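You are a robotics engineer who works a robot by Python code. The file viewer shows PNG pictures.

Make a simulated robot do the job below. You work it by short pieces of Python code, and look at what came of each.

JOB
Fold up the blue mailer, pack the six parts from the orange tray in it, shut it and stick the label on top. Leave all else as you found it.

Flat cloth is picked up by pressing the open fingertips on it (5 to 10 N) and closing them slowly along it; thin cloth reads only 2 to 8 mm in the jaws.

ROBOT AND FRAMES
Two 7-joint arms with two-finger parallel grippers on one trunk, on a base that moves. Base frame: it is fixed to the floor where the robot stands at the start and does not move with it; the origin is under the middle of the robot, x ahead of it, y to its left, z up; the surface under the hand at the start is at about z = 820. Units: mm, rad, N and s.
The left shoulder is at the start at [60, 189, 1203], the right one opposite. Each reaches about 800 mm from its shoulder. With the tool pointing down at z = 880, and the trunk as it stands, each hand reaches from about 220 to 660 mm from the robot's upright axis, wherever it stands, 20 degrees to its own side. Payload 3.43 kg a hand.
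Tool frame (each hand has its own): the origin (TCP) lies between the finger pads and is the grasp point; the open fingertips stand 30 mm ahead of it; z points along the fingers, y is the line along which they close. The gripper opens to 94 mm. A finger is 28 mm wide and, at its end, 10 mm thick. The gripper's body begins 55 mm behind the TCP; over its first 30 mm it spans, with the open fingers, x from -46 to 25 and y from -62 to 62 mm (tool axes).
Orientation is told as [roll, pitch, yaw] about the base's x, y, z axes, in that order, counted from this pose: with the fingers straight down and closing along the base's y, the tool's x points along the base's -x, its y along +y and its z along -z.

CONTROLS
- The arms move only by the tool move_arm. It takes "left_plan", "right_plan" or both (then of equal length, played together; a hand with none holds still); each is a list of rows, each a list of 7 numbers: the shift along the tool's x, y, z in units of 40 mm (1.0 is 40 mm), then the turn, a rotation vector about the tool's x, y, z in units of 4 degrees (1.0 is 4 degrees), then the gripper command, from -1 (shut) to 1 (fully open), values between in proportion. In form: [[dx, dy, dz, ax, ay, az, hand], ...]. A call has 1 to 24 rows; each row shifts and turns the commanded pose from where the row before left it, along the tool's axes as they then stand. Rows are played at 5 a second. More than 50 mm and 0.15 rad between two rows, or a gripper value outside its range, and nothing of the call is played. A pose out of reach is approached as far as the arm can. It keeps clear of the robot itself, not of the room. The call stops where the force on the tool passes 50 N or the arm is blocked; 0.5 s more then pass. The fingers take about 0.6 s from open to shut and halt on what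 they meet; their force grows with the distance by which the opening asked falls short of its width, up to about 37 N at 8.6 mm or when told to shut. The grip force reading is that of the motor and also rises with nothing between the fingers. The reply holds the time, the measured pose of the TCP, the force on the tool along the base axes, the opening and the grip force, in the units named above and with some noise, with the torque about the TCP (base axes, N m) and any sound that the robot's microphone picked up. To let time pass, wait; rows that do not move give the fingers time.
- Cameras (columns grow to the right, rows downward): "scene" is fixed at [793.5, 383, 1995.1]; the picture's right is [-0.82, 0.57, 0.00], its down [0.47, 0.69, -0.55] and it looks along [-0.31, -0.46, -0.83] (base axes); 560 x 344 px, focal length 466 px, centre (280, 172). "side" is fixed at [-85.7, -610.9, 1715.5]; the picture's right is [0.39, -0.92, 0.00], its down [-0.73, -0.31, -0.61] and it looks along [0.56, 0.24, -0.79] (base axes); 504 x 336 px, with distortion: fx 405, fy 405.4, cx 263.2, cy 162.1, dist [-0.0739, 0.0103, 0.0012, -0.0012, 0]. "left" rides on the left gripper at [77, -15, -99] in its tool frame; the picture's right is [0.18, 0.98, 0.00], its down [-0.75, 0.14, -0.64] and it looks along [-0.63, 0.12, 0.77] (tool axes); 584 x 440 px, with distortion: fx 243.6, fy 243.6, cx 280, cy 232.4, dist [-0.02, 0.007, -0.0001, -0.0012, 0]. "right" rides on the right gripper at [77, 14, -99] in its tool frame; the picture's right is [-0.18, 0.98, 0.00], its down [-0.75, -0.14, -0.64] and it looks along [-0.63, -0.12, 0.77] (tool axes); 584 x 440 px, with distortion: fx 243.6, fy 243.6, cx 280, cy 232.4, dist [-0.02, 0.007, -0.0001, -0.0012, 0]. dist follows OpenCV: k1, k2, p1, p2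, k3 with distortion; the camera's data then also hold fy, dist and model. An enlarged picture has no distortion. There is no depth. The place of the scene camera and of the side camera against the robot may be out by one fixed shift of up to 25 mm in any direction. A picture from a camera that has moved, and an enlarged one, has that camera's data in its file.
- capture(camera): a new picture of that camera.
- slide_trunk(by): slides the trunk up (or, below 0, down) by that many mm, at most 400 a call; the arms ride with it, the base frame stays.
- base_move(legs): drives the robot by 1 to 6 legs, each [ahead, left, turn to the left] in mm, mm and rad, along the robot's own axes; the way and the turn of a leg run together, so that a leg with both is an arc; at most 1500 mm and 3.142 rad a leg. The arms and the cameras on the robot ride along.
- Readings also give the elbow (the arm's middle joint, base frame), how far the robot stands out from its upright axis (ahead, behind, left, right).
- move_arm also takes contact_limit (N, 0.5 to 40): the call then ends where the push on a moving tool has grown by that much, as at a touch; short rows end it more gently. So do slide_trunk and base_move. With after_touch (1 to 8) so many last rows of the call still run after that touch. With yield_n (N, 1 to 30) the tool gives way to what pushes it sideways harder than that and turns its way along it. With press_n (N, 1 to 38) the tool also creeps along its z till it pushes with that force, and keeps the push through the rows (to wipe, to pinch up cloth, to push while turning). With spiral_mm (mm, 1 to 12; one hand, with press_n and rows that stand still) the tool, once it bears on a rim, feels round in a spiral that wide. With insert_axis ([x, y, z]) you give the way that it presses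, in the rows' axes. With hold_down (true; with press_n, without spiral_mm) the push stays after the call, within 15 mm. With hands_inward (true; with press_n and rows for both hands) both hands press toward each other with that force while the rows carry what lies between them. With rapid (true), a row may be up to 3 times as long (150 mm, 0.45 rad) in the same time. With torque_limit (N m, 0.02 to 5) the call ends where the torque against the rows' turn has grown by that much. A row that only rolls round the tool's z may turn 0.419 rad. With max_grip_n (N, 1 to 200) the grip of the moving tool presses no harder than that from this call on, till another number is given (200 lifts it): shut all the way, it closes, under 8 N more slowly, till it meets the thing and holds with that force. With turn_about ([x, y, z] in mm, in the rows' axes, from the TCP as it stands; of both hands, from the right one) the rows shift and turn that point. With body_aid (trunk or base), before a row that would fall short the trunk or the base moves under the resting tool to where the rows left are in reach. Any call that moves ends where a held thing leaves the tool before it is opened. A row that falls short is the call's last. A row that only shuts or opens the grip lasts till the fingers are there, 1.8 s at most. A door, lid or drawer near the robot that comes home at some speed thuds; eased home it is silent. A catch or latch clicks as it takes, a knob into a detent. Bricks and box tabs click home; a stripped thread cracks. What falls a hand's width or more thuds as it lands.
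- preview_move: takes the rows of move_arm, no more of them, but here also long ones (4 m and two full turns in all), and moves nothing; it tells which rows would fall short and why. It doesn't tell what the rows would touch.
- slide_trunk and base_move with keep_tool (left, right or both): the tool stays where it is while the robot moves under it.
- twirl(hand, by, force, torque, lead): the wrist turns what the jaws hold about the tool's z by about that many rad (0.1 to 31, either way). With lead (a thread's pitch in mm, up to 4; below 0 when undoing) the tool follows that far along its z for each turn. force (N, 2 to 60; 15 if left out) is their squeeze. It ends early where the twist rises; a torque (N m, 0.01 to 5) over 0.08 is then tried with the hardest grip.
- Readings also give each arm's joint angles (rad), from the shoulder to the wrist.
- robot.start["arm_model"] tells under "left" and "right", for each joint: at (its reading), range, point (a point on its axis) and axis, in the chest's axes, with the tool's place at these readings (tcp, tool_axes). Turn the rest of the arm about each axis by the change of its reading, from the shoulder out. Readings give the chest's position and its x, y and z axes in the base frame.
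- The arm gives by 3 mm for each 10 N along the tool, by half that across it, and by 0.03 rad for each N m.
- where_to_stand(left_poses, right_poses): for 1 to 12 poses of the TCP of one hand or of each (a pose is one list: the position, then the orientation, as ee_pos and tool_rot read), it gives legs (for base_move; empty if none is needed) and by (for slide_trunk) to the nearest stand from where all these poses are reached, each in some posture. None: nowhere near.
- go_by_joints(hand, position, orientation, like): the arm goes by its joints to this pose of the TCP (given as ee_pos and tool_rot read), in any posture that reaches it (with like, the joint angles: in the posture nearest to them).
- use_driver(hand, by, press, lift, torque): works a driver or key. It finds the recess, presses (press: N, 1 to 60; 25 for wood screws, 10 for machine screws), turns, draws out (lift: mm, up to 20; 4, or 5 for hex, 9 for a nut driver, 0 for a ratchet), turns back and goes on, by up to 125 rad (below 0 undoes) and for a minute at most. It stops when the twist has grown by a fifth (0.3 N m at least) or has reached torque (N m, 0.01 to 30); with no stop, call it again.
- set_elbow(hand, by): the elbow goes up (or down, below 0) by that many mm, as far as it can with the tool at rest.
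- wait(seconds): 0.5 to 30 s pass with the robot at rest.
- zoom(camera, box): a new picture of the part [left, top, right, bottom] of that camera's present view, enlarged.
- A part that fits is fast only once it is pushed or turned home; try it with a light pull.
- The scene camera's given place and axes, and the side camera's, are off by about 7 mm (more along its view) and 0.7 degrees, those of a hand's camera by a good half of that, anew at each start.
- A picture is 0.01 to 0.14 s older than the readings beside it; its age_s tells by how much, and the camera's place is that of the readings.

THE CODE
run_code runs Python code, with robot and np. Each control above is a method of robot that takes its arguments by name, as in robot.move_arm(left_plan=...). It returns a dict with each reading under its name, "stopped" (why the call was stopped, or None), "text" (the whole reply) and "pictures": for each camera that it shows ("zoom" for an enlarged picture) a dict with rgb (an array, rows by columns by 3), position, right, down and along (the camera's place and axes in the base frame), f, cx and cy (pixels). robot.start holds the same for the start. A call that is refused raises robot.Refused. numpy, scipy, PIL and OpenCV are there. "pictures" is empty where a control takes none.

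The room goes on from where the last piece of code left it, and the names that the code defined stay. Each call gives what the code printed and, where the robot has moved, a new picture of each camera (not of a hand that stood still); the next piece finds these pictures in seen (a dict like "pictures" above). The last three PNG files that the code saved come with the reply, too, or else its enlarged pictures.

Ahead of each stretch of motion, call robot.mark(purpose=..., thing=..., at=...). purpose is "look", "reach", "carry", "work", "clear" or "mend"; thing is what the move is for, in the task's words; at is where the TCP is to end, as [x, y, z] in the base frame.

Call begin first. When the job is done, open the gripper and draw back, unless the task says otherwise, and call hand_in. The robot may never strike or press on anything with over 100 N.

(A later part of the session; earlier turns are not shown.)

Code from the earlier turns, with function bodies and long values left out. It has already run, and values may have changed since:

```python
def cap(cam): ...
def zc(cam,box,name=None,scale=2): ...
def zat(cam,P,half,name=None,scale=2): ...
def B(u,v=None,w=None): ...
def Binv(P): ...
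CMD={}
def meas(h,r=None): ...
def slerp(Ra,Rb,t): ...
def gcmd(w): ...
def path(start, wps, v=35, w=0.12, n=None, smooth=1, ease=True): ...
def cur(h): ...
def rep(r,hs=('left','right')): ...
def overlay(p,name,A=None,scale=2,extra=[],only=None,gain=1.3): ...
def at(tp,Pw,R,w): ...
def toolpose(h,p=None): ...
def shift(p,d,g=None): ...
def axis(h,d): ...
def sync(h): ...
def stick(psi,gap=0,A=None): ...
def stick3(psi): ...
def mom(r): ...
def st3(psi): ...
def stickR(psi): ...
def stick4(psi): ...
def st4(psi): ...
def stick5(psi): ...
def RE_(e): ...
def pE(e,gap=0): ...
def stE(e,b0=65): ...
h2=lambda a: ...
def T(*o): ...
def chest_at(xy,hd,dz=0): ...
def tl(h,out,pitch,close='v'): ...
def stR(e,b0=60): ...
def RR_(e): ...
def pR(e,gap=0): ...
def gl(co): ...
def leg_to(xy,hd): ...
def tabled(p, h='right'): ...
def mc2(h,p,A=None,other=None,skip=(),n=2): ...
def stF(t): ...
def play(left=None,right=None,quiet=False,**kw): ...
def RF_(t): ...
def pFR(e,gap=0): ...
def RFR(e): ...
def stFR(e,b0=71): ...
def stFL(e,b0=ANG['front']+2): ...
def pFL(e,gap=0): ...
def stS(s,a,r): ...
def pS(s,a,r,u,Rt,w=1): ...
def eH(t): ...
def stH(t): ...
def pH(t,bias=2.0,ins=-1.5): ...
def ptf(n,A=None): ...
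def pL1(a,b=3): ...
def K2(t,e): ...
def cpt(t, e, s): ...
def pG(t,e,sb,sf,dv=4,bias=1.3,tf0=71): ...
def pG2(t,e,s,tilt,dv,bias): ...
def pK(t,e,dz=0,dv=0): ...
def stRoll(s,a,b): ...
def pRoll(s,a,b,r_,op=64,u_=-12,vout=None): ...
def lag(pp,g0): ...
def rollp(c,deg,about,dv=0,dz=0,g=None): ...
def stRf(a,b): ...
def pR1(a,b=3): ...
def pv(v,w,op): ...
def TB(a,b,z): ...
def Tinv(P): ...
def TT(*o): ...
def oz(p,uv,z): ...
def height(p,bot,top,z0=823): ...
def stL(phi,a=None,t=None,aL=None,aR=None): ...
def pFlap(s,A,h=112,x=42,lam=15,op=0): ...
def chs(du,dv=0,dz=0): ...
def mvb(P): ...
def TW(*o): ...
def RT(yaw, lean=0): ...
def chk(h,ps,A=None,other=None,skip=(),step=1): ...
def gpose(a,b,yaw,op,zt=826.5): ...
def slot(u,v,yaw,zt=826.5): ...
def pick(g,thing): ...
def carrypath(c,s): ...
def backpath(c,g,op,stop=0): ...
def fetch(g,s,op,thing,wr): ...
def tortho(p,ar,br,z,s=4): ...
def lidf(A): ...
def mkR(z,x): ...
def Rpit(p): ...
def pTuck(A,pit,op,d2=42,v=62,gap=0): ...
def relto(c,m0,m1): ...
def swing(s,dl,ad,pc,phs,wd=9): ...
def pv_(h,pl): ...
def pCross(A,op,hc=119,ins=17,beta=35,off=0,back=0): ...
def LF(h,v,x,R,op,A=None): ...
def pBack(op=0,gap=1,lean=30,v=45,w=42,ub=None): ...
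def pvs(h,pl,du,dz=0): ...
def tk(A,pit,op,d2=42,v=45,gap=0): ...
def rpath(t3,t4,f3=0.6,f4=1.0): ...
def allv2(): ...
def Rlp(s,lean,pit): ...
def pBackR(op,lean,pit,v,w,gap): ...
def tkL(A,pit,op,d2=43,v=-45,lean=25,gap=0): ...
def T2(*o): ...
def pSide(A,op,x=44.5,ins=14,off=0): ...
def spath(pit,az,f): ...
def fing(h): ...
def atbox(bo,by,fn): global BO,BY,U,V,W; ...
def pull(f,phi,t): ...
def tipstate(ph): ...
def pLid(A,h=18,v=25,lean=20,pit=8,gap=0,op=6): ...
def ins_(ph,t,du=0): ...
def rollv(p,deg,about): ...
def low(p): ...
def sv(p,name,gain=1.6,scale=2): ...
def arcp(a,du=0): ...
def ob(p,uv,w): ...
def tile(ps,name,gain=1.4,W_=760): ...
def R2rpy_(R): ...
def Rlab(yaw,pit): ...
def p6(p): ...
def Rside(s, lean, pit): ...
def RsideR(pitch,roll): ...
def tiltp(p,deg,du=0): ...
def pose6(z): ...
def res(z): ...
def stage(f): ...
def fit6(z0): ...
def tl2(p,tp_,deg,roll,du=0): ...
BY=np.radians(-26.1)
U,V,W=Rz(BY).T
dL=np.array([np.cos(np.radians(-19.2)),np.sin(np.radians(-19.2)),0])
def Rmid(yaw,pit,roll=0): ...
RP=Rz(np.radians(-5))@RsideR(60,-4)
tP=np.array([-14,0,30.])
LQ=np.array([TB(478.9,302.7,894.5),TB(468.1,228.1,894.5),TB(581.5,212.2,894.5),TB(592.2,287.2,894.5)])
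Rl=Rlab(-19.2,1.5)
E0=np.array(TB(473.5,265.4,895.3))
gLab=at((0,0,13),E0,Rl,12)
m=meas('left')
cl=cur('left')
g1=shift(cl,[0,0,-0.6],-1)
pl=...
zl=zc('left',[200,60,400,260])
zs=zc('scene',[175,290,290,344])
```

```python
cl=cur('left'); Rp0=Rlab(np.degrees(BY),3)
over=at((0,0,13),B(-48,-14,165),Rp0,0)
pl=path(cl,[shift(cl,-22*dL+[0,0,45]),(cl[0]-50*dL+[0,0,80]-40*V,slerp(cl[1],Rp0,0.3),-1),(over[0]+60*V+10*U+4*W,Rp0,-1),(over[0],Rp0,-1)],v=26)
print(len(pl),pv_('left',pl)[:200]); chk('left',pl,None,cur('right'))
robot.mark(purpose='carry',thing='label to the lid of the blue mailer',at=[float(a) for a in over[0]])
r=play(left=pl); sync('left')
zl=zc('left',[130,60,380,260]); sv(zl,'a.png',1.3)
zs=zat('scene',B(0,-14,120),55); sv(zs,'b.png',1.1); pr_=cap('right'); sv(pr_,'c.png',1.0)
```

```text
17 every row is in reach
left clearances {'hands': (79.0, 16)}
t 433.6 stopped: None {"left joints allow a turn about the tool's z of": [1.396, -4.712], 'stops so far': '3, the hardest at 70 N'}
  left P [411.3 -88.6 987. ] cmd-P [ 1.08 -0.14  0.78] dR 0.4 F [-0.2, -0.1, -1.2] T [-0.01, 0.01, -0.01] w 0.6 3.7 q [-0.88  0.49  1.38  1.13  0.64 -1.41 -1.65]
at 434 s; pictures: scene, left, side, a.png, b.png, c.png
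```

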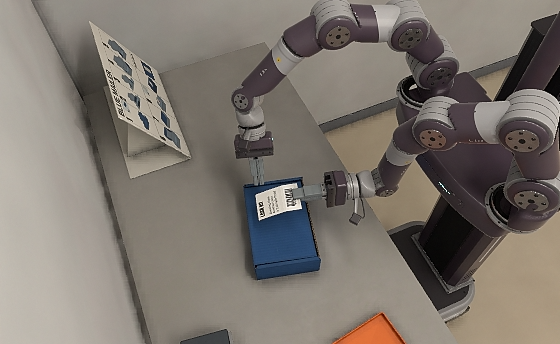

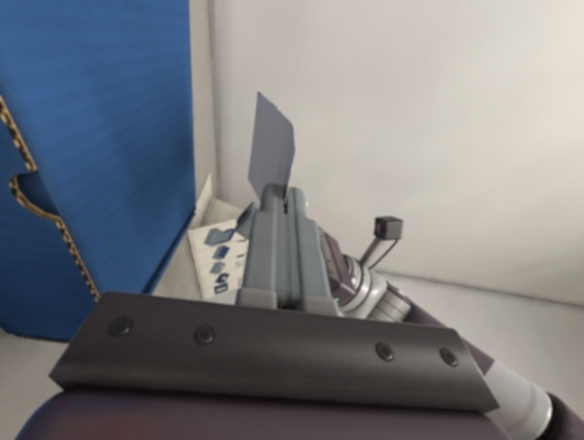

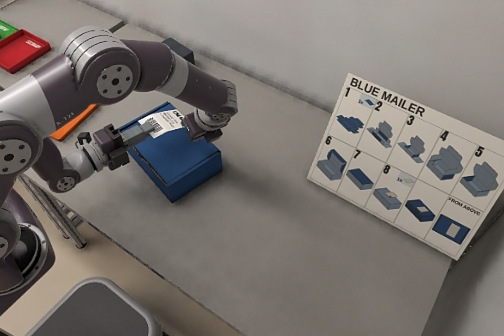

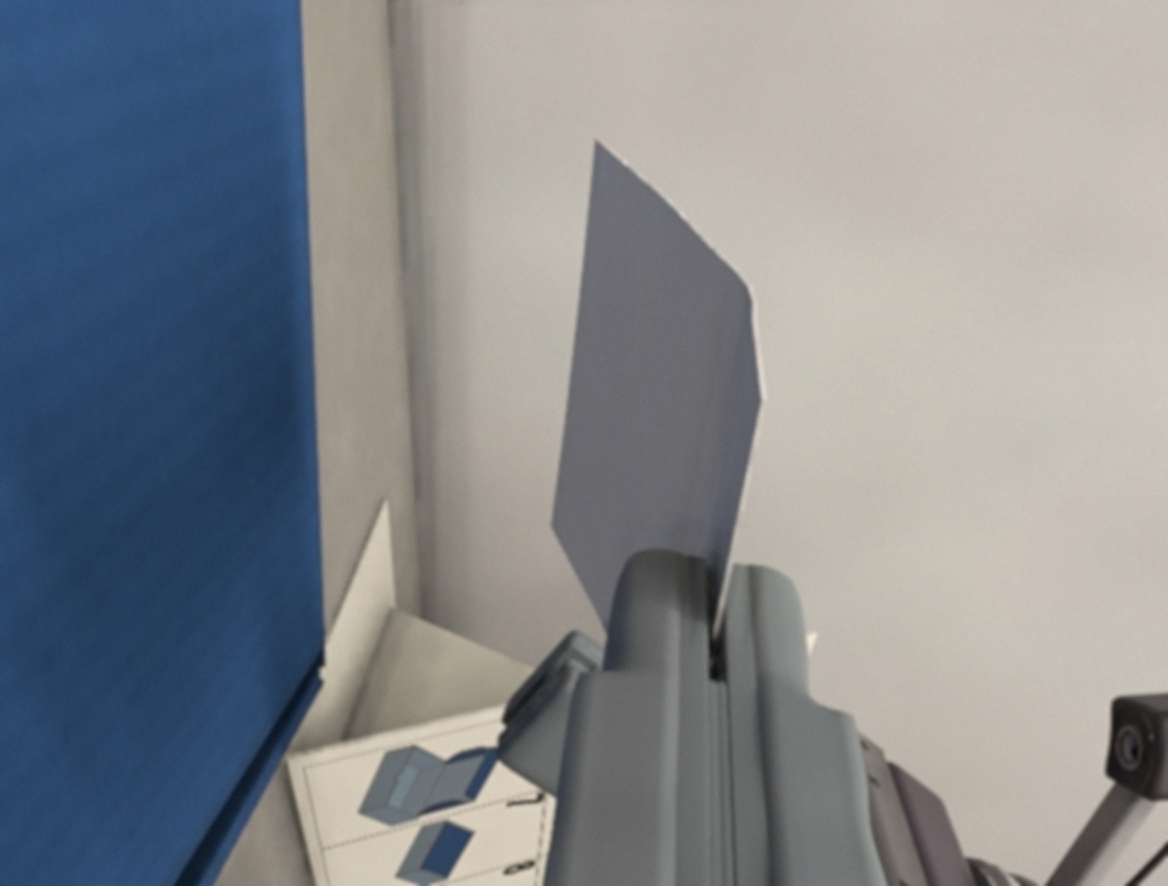

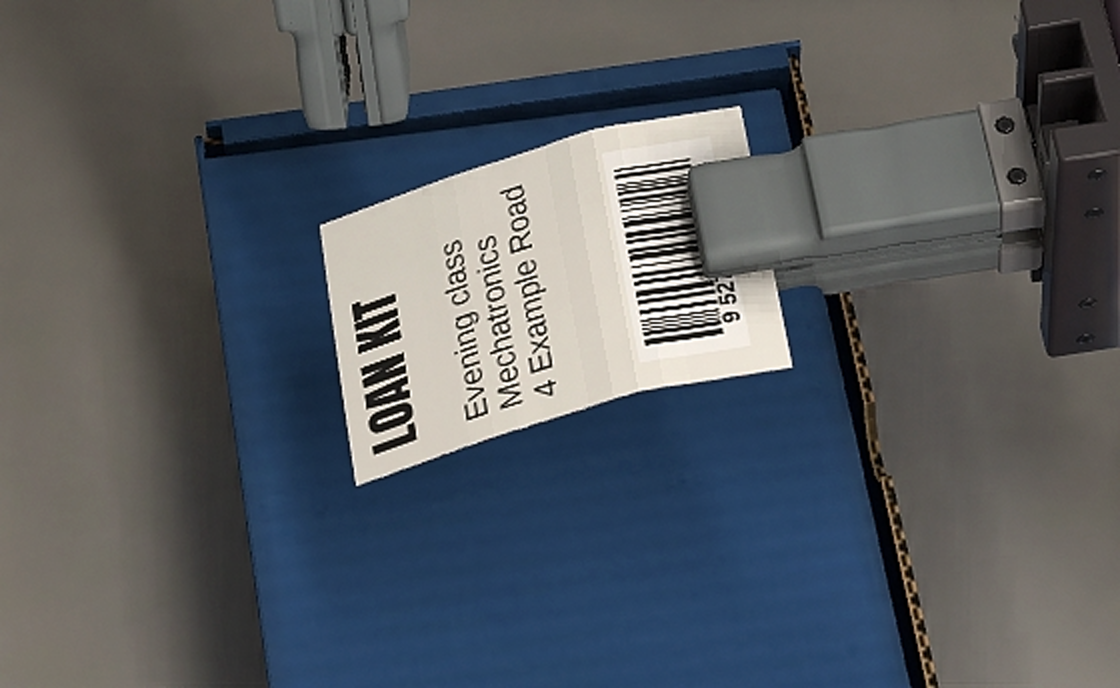

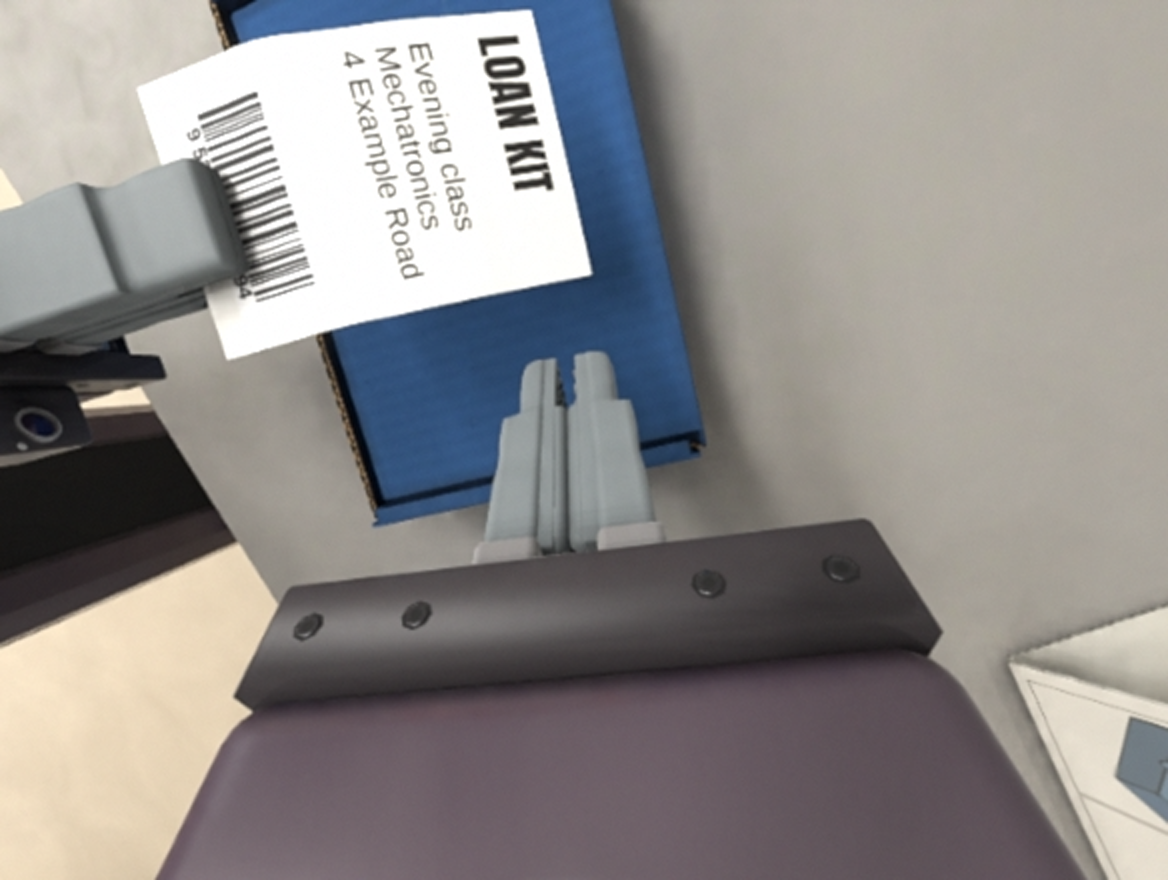

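```python
cs={'farL':((357,486),(531,11)),'farR':((320,225),(591,274)),'nearL':((792,367),(137,89)),'nearR':((740,106),(228,358))}
LCn={}
for k,(a,b) in cs.items():
    P,e=T2((zs,a),(pr_,b)); LCn[k]=Binv(P); print(k,Binv(P).round(1),e)
print('farL via left',Binv(T2((zs,(357,486)),(zl,(596,139)))[0]).round(1),'farR',Binv(T2((zs,(320,225)),(zl,(551,527)))[0]).round(1),'nearL',Binv(T2((zs,(792,367)),(zl,(764,402)))[0]).round(1))
print('hinge1 L',Binv(T2((zs,(641,391)),(zl,(750,288)))[0]).round(1))
print('lid FR',Binv(T2((zs,(780,89)),(pr_,(383,508)))[0]).round(1),'lid BR',Binv(T2((zs,(203,157)),(pr_,(698,430)))[0]).round(1))
print(ob(zs,(800,42),73),ob(zs,(205,122),73),ob(zs,(780,89),71),ob(zs,(200,157),73))
print(Binv(CMD['left'][0]))
```

```text
farL [ 58.7  26.6 134. ] [1.3 1.3]
farR [ 58.5 -48.8 135.3] [1.1 1.1]
nearL [-49.4  27.1 163. ] [1.2 1.2]
nearR [-49.5 -48.3 163.7] [1.5 1.5]
farL via left [ 57.4  26.1 134.5] farR [ 57.4 -49.2 134.9] nearL [-50.5  26.4 163.7]
hinge1 L [-13.3  26.3 162.1]
lid FR [ -75.6 -117.    65.3] lid BR [  85.7 -111.7   76.9]
[ -82.1 -125.7   73. ] [  83.5 -125.3   73. ] [ -74.2 -112.5   71. ] [  86.  -114.3   73. ]
[-61.95 -14.82 165.24]
at 434 s; pictures: none, as the robot has not moved
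```

```python
cl=cur('left'); tN=np.array([0,0,12.5])   # near edge of the label in the tool frame
N0=Binv(cl[0]+cl[1]@tN); print(N0)
Rp1=Rlab(np.degrees(BY),12)
pA=at(tN,B(N0[0]+4,N0[1]-2.5,N0[2]-61.5),Rp0,0); pB=at(tN,B(N0[0]-0.8,N0[1]-2.5,91.5),Rp1,0)
pA=(pA[0],pA[1],-1); pB=(pB[0],pB[1],-1)
pl=path(cl,[shift(pA,8*W)],v=18)+path(shift(pA,8*W),[pA,pB],n=6,ease=False,smooth=0)
print(len(pl),pv_('left',pl)[:200],mc2('left',pB,n=4),mc2('left',(pB[0],pB[1],gcmd(7)),n=3))
robot.mark(purpose='carry',thing='label onto the lid',at=[float(a) for a in pB[0]])
r=play(left=pl)
print(Binv(meas('left')[0]+meas('left')[1]@tN))
zl=zc('left',[130,60,380,260]); sv(zl,'a.png',1.3)
zs=zat('scene',B(0,-14,80),55); sv(zs,'b.png',1.1); pr_=cap('right'); sv(pr_,'c.png',1.0)
```

```text
[-49.46 -14.85 164.66]
10 every row is in reach f-/lid 7 F-/lid 8 F-/front 10 F-/tuck 11 f-/lid 4 F-/lid 5 F-/front 7
t 436.0 stopped: None {"left joints allow a turn about the tool's z of": [1.396, -4.712], 'stops so far': '3, the hardest at 70 N'}
  left P [411.3 -92.  916.5] cmd-P [-1.75  0.91 -0.3 ] dR 0.2 F [0.5, 0.2, 0.0] T [-0.04, -0.01, -0.02] w 0.6 3.2 q [-0.88  0.69  1.31  1.03  0.65 -1.27 -1.64]
[-48.3  -17.37  91.77]
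at 436 s; pictures: scene, left, side, a.png, b.png, c.png
```

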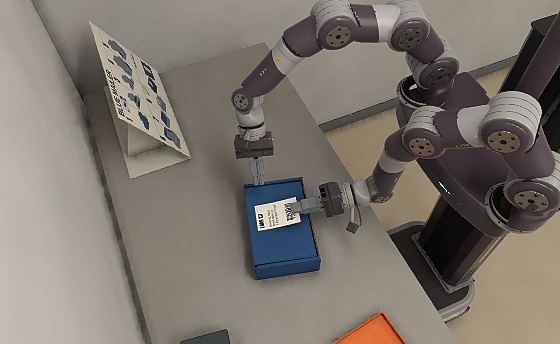

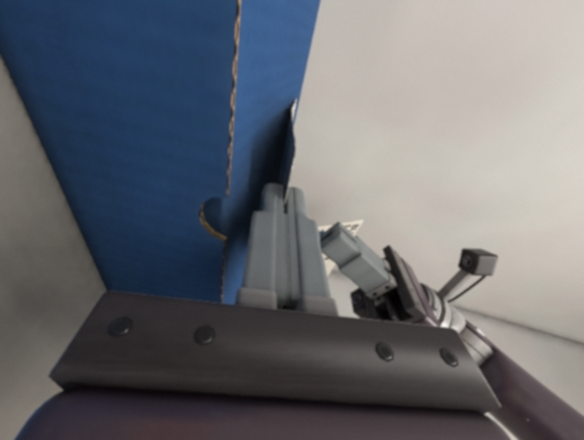

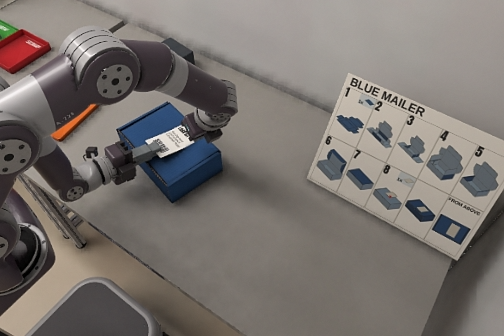

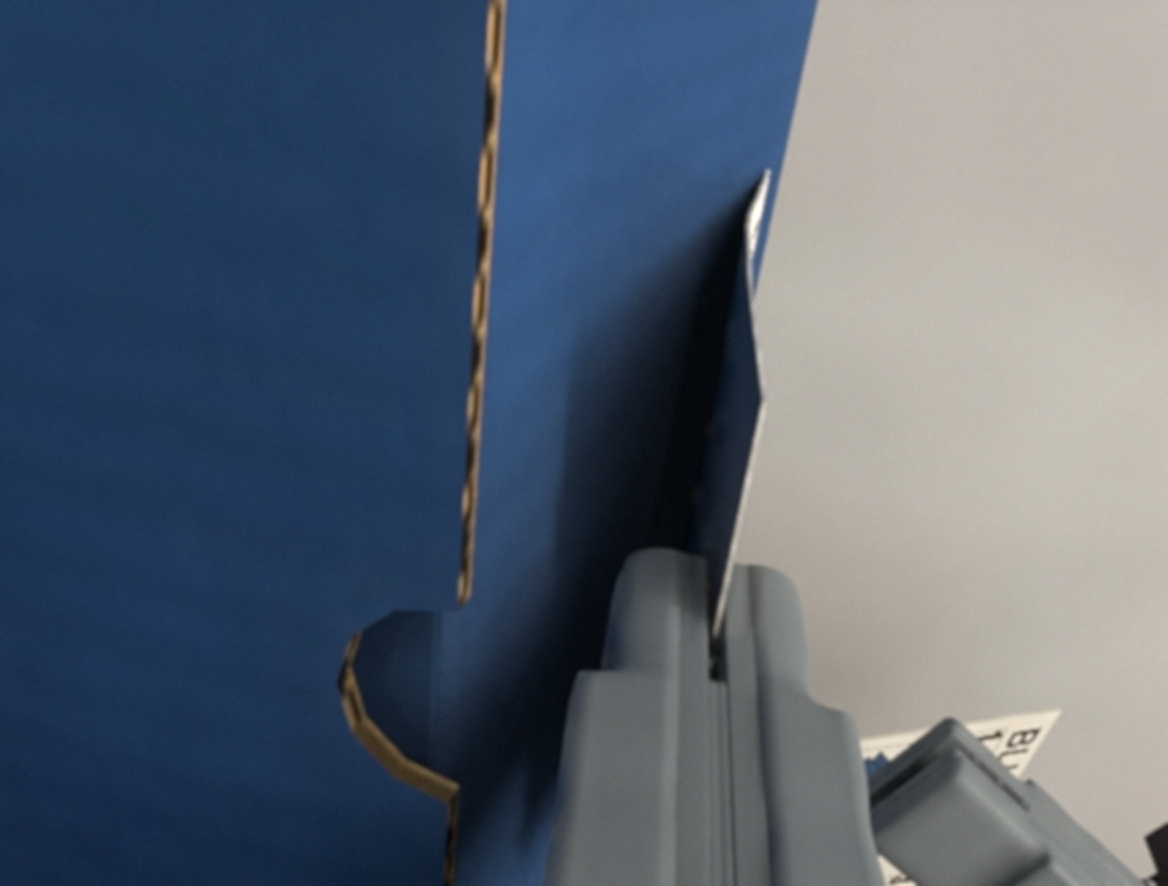

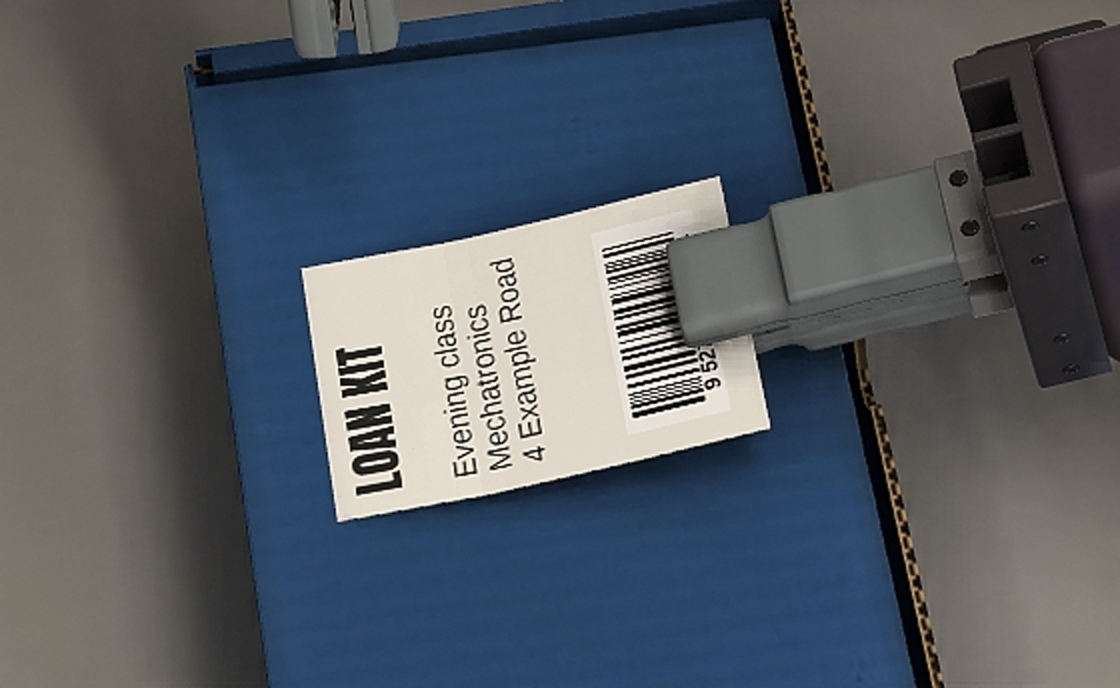

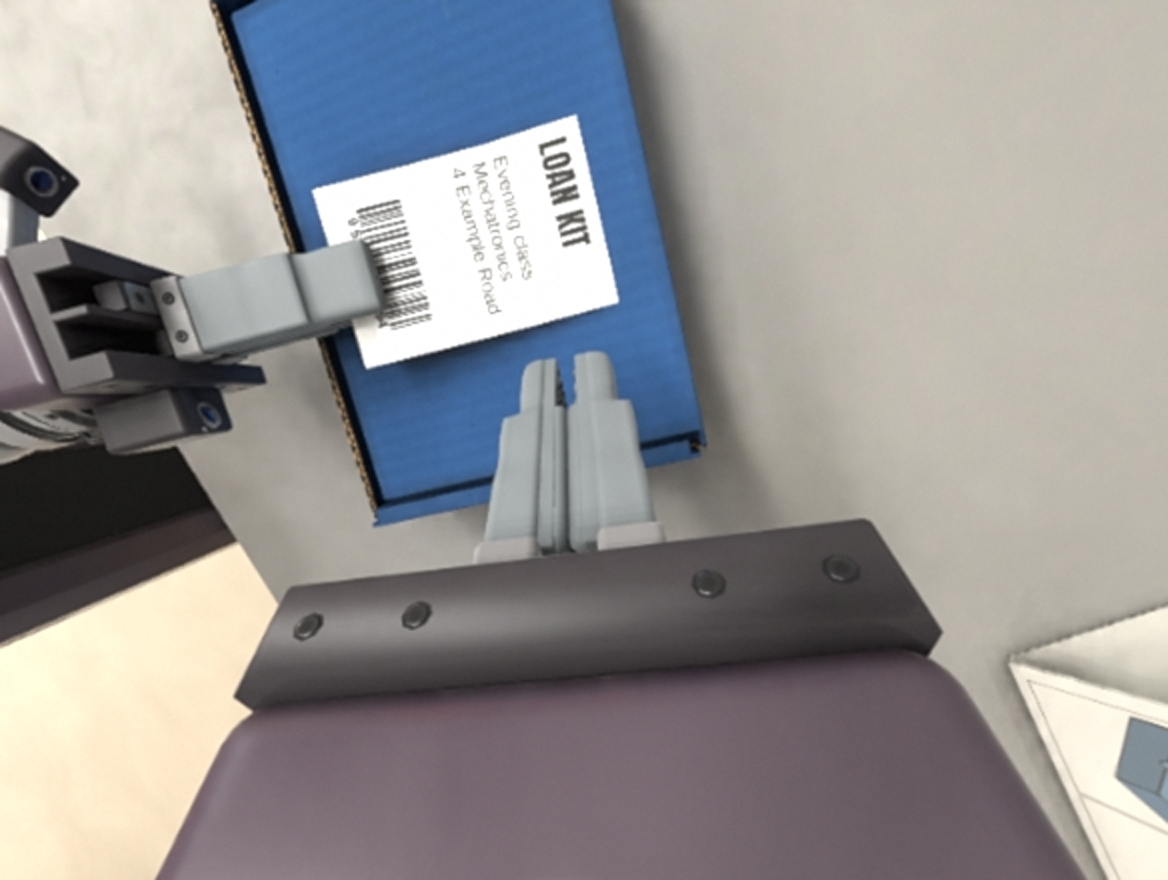

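```python
for k,(a,b) in {'farL':((338,521),(576,116)),'farR':((301,268),(618,303))}.items(): print(k,Binv(T2((zs,a),(pr_,b))[0]).round(1),ob(zs,a,73))
cr=cur('right'); pHold=at(tP,B(44,-14,73.5),RP,4)
pr=path(cr,[shift(pHold,-22*V+26*W),shift(pHold,5*W)],v=22)
print(pv_('right',pr)[:100]); chk('right',pr,None,cur('left'))
robot.mark(purpose='reach',thing='label: its far end',at=[float(a) for a in pHold[0]])
r=play(right=pr); m=meas('right'); print(Binv(m[0]+m[1]@tP))
c=cur('right')
robot.mark(purpose='work',thing='label: press its far end onto the lid',at=[float(a) for a in pHold[0]])
r=play(right=[shift(c,-2*W),shift(c,-4*W),shift(c,-5*W),shift(c,-5*W),shift(c,-5*W)],press_n=8,insert_axis=axis('right',[0,0,-1]),hold_down=True)
m=meas('right'); print(Binv(m[0]+m[1]@tP)); rep(r)
zl=zc('left',[180,60,400,260]); sv(zl,'a.png',1.3)
zs=zat('scene',B(0,-14,80),55); sv(zs,'b.png',1.1)
```

```text
farL [63.7 24.4 74.6] [62.3 23.6 73. ]
farR [ 63.8 -51.3  74.9] [ 62.8 -52.4  73. ]
every row is in reach
right clearances {'f+/lid': (5.9, 5), 'f-/lid': (7.1, 5), 'hands': (59.0, 5)}
t 437.6 stopped: None {"right joints allow a turn about the tool's z of": [4.887, -1.222], 'stops so far': '3, the hardest at 70 N'}
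  right P [ 506.5 -141.3  930.7] cmd-P [0.64 2.72 2.8 ] dR 0.2 F [0.3, -0.9, -0.1] T [0.0, -0.02, 0.01] w 4.3 0.1 q [ 0.06  0.82  0.54  1.16 -2.3  -0.73 -1.95]
[ 44.69 -16.74  75.69]
t 438.8 stopped: None {'left_mean force': [2.49, -1.27, -0.89], 'right_mean force': [-2.77, 2.35, 10.31], 'right_still pressing with': 8, "right joints allow a turn about the tool's z of": [5.061, -1.222], 'stops so far': '3, the hardest at 70 N'}
  right P [ 507.3 -141.2  928.3] cmd-P [-0.16  2.62  0.2 ] dR 0.3 F [-2.4, 2.4, 7.8] T [0.08, 0.07, -0.02] w 3.9 0.1 q [ 0.06  0.83  0.54  1.15 -2.29 -0.73 -1.96]
[ 45.36 -16.27  73.3 ]
t 438.8 stopped: None {'left_mean force': [2.49, -1.27, -0.89], 'right_mean force': [-2.77, 2.35, 10.31], 'right_still pressing with': 8, "right joints allow a turn about the tool's z of": [5.061, -1.222], 'stops so far': '3, the hardest at 70 N'}
  left P [411.2 -91.9 916.8] cmd-P [-1.65  0.81 -0.6 ] dR 0.1 F [1.1, -0.7, -0.9] T [-0.01, 0.08, 0.04] w 0.6 3.8 q [-0.88  0.69  1.31  1.03  0.65 -1.27 -1.64]
  right P [ 507.3 -141.2  928.3] cmd-P [0. 0. 0.] dR 0.0 F [-2.4, 2.4, 7.8] T [0.08, 0.07, -0.02] w 3.9 0.1 q [ 0.06  0.83  0.54  1.15 -2.29 -0.73 -1.96]
at 439 s; pictures: scene, right, side, a.png, b.png
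```

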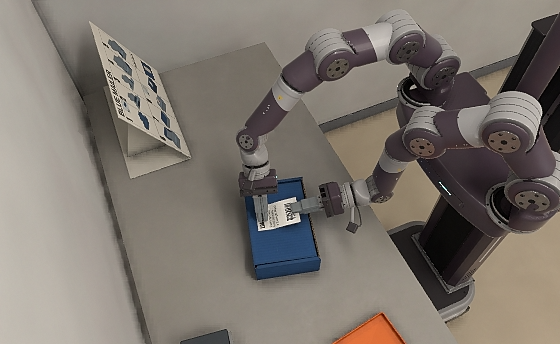

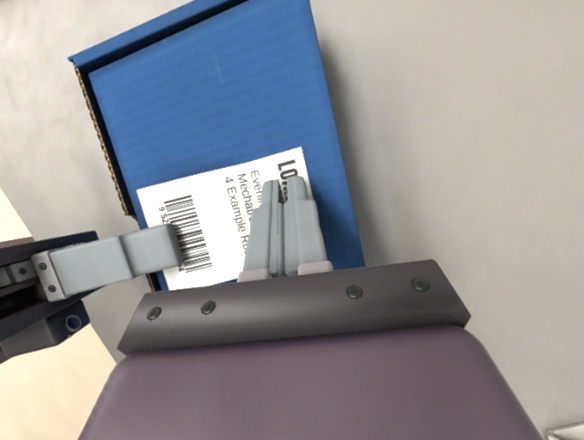

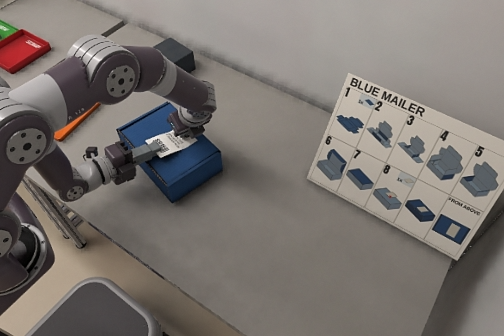

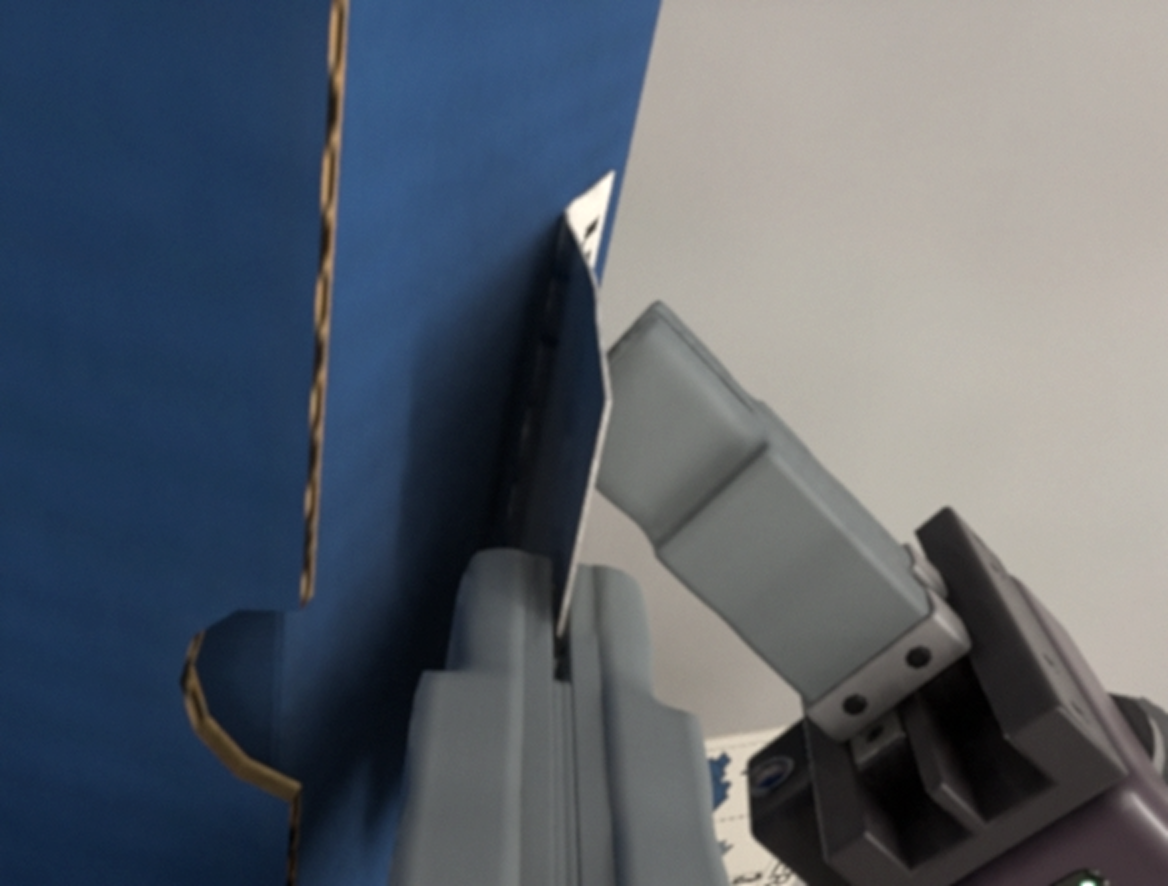

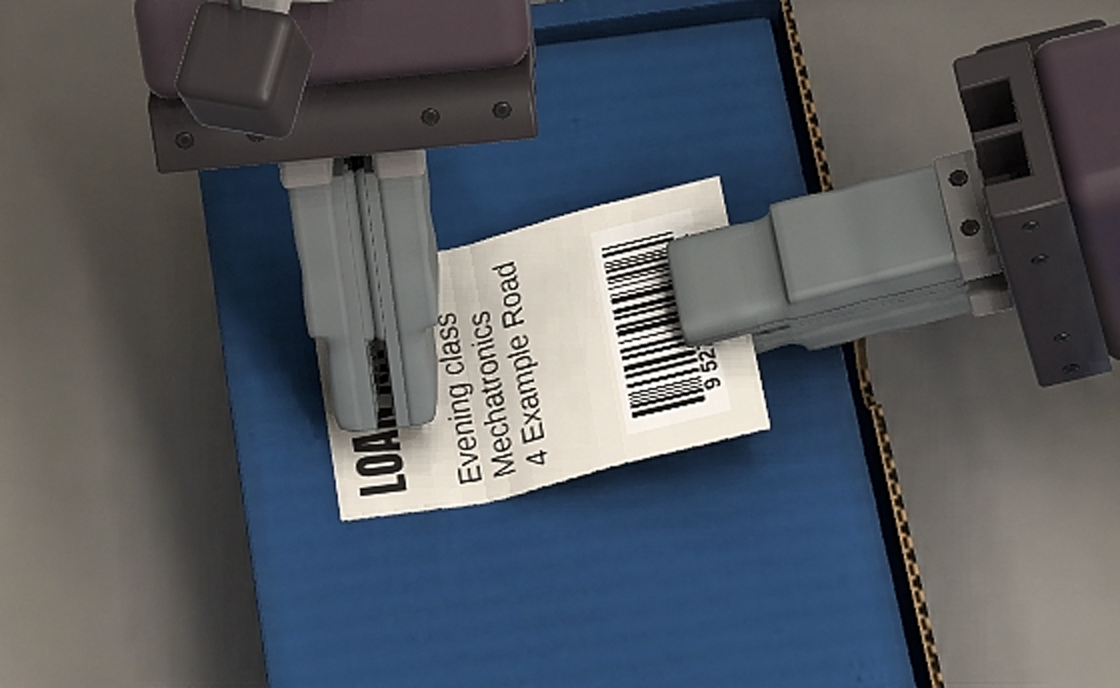

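```python
cr=cur('right'); hov=at(tP,B(20,-15,98),RP,4)
pr=[shift(cr,6*W),shift(cr,16*W-4*U),(0.5*(cr[0]+22*W+hov[0]),RP,cr[2]),hov]
chk('right',pr,None,cur('left'))
robot.mark(purpose='reach',thing='label: its middle',at=[float(a) for a in at(tP,B(7,-14,73),RP,4)[0]])
r=play(right=pr); sync('right'); m=meas('right'); print(Binv(m[0]+m[1]@tP)); rep(r)
zl2=zc('left',[180,60,400,260]); sv(zl2,'a.png',1.3)
zs=zat('scene',B(0,-14,80),55); sv(zs,'b.png',1.1)
```

```text
right clearances {'f+/lid': (6.8, 0), 'f-/lid': (8.0, 0), 'hands': (39.0, 3)}
t 440.0 stopped: None {"right joints allow a turn about the tool's z of": [5.061, -1.047], 'stops so far': '3, the hardest at 70 N'}
  right P [ 484.3 -129.8  950.5] cmd-P [0.85 0.88 2.5 ] dR 0.7 F [-0.1, 0.3, -0.4] T [0.01, 0.04, 0.01] w 4.3 0.1 q [ 0.04  0.68  0.59  1.28 -2.26 -0.69 -1.98]
[ 19.88 -16.43  95.46]
t 440.0 stopped: None {"right joints allow a turn about the tool's z of": [5.061, -1.047], 'stops so far': '3, the hardest at 70 N'}
  left P [410.4 -91.8 915.6] cmd-P [-0.85  0.71  0.6 ] dR 0.1 F [0.8, -0.2, -0.9] T [-0.03, 0.03, -0.04] w 0.6 3.3 q [-0.88  0.69  1.31  1.03  0.65 -1.27 -1.64]
  right P [ 484.3 -129.8  950.5] cmd-P [ 0.59  0.74 -0.06] dR 0.1 F [-0.1, 0.3, -0.4] T [0.01, 0.04, 0.01] w 4.3 0.1 q [ 0.04  0.68  0.59  1.28 -2.26 -0.69 -1.98]
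at 440 s; pictures: scene, right, side, a.png, b.png
```

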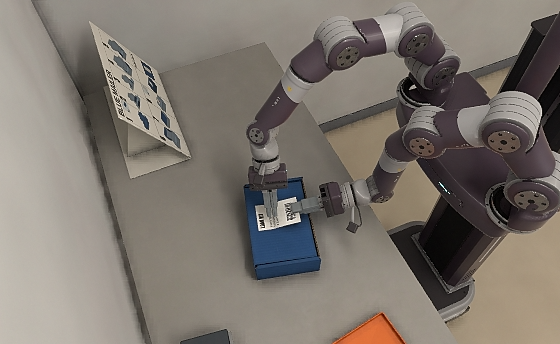

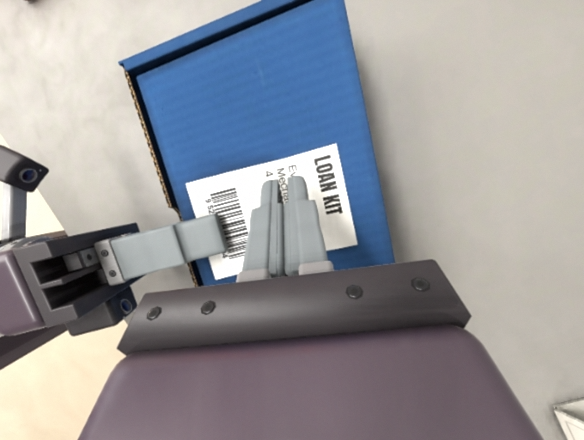

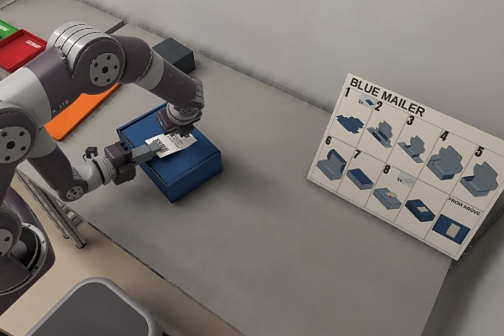

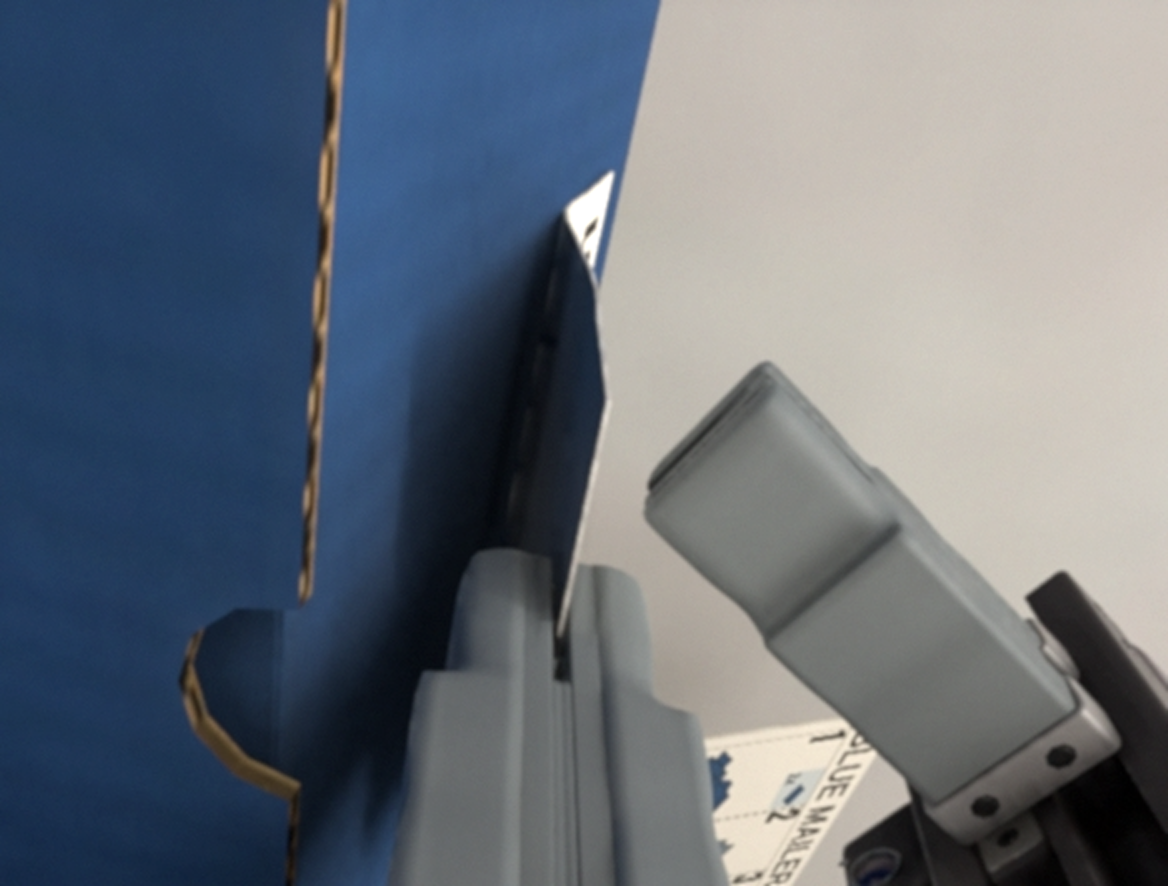

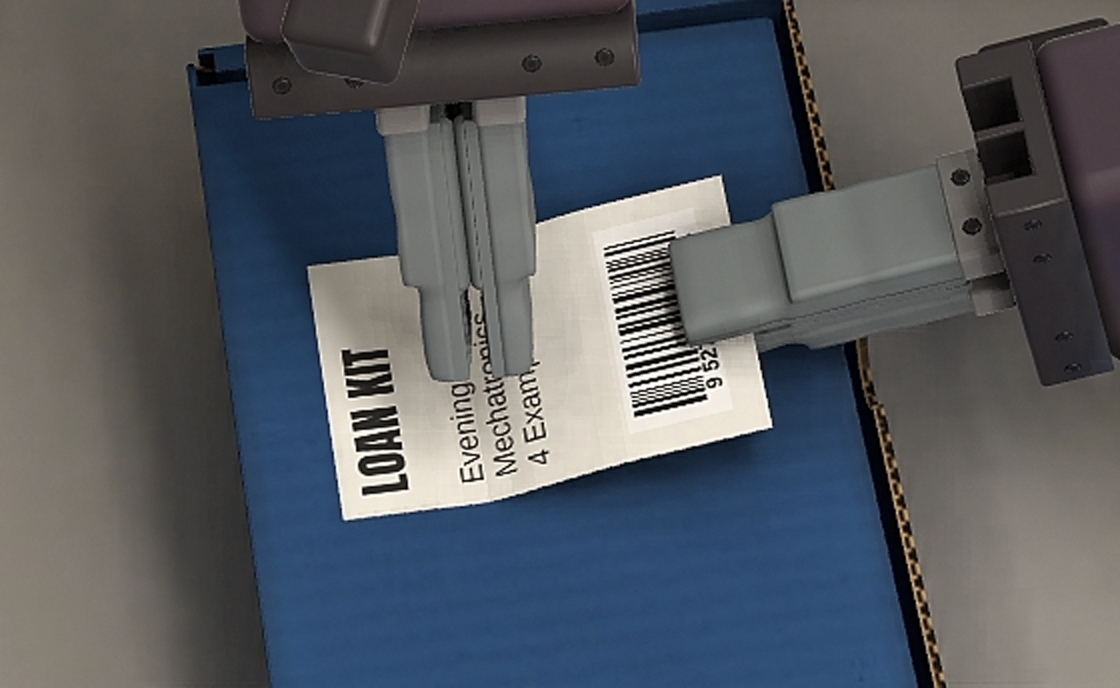

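```python
cl=cur('left'); zt=cl[1][:,2]; g=gcmd(8)
pl=[shift(cl,1*W,g),shift(cl,1.5*W-2*zt,g),shift(cl,1.5*W-9*zt,g),shift(cl,1.5*W-20*zt,g),shift(cl,2*W-34*zt,g),shift(cl,5*W-50*zt+4*V,g),shift(cl,10*W-60*zt+14*V,g)]
print(pv_('left',pl)[:200],[mc2('left',p,n=1) for p in pl])
robot.mark(purpose='clear',thing='label: let go of its near end',at=[float(a) for a in pl[-1][0]])
r=play(left=pl); rep(r)
zl2=zc('left',[150,60,400,260]); sv(zl2,'a.png',1.3)
zs=zat('scene',B(0,-14,80),55); sv(zs,'b.png',1.1)
```

```text
every row is in reach ['f-/lid 4', 'f-/lid 6', 'f-/lid 7', 'F-/front 8', 'f-/lid 13', 'f-/front 18', 'f-/front 29']
t 442.0 stopped: None {"left joints allow a turn about the tool's z of": [1.571, -0.524], 'stops so far': '3, the hardest at 70 N'}
  left P [364.8 -54.3 939.3] cmd-P [-1.79  1.6  -0.63] dR 0.3 F [0.0, 0.5, 0.4] T [-0.02, 0.0, 0.0] w 8.9 0.1 q [-0.97  0.49  1.43  1.24  0.72 -1.38 -1.56]
t 442.0 stopped: None {"left joints allow a turn about the tool's z of": [1.571, -0.524], 'stops so far': '3, the hardest at 70 N'}
  left P [364.8 -54.3 939.3] cmd-P [-1.79  1.6  -0.63] dR 0.3 F [0.0, 0.5, 0.4] T [-0.02, 0.0, 0.0] w 8.9 0.1 q [-0.97  0.49  1.43  1.24  0.72 -1.38 -1.56]
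  right P [ 484.7 -130.   950.3] cmd-P [0.19 0.94 0.14] dR 0.1 F [0.0, -0.1, 0.1] T [-0.02, 0.01, 0.03] w 4.3 0.0 q [ 0.04  0.69  0.59  1.27 -2.27 -0.69 -1.98]
at 442 s; pictures: scene, left, side, a.png, b.png
```

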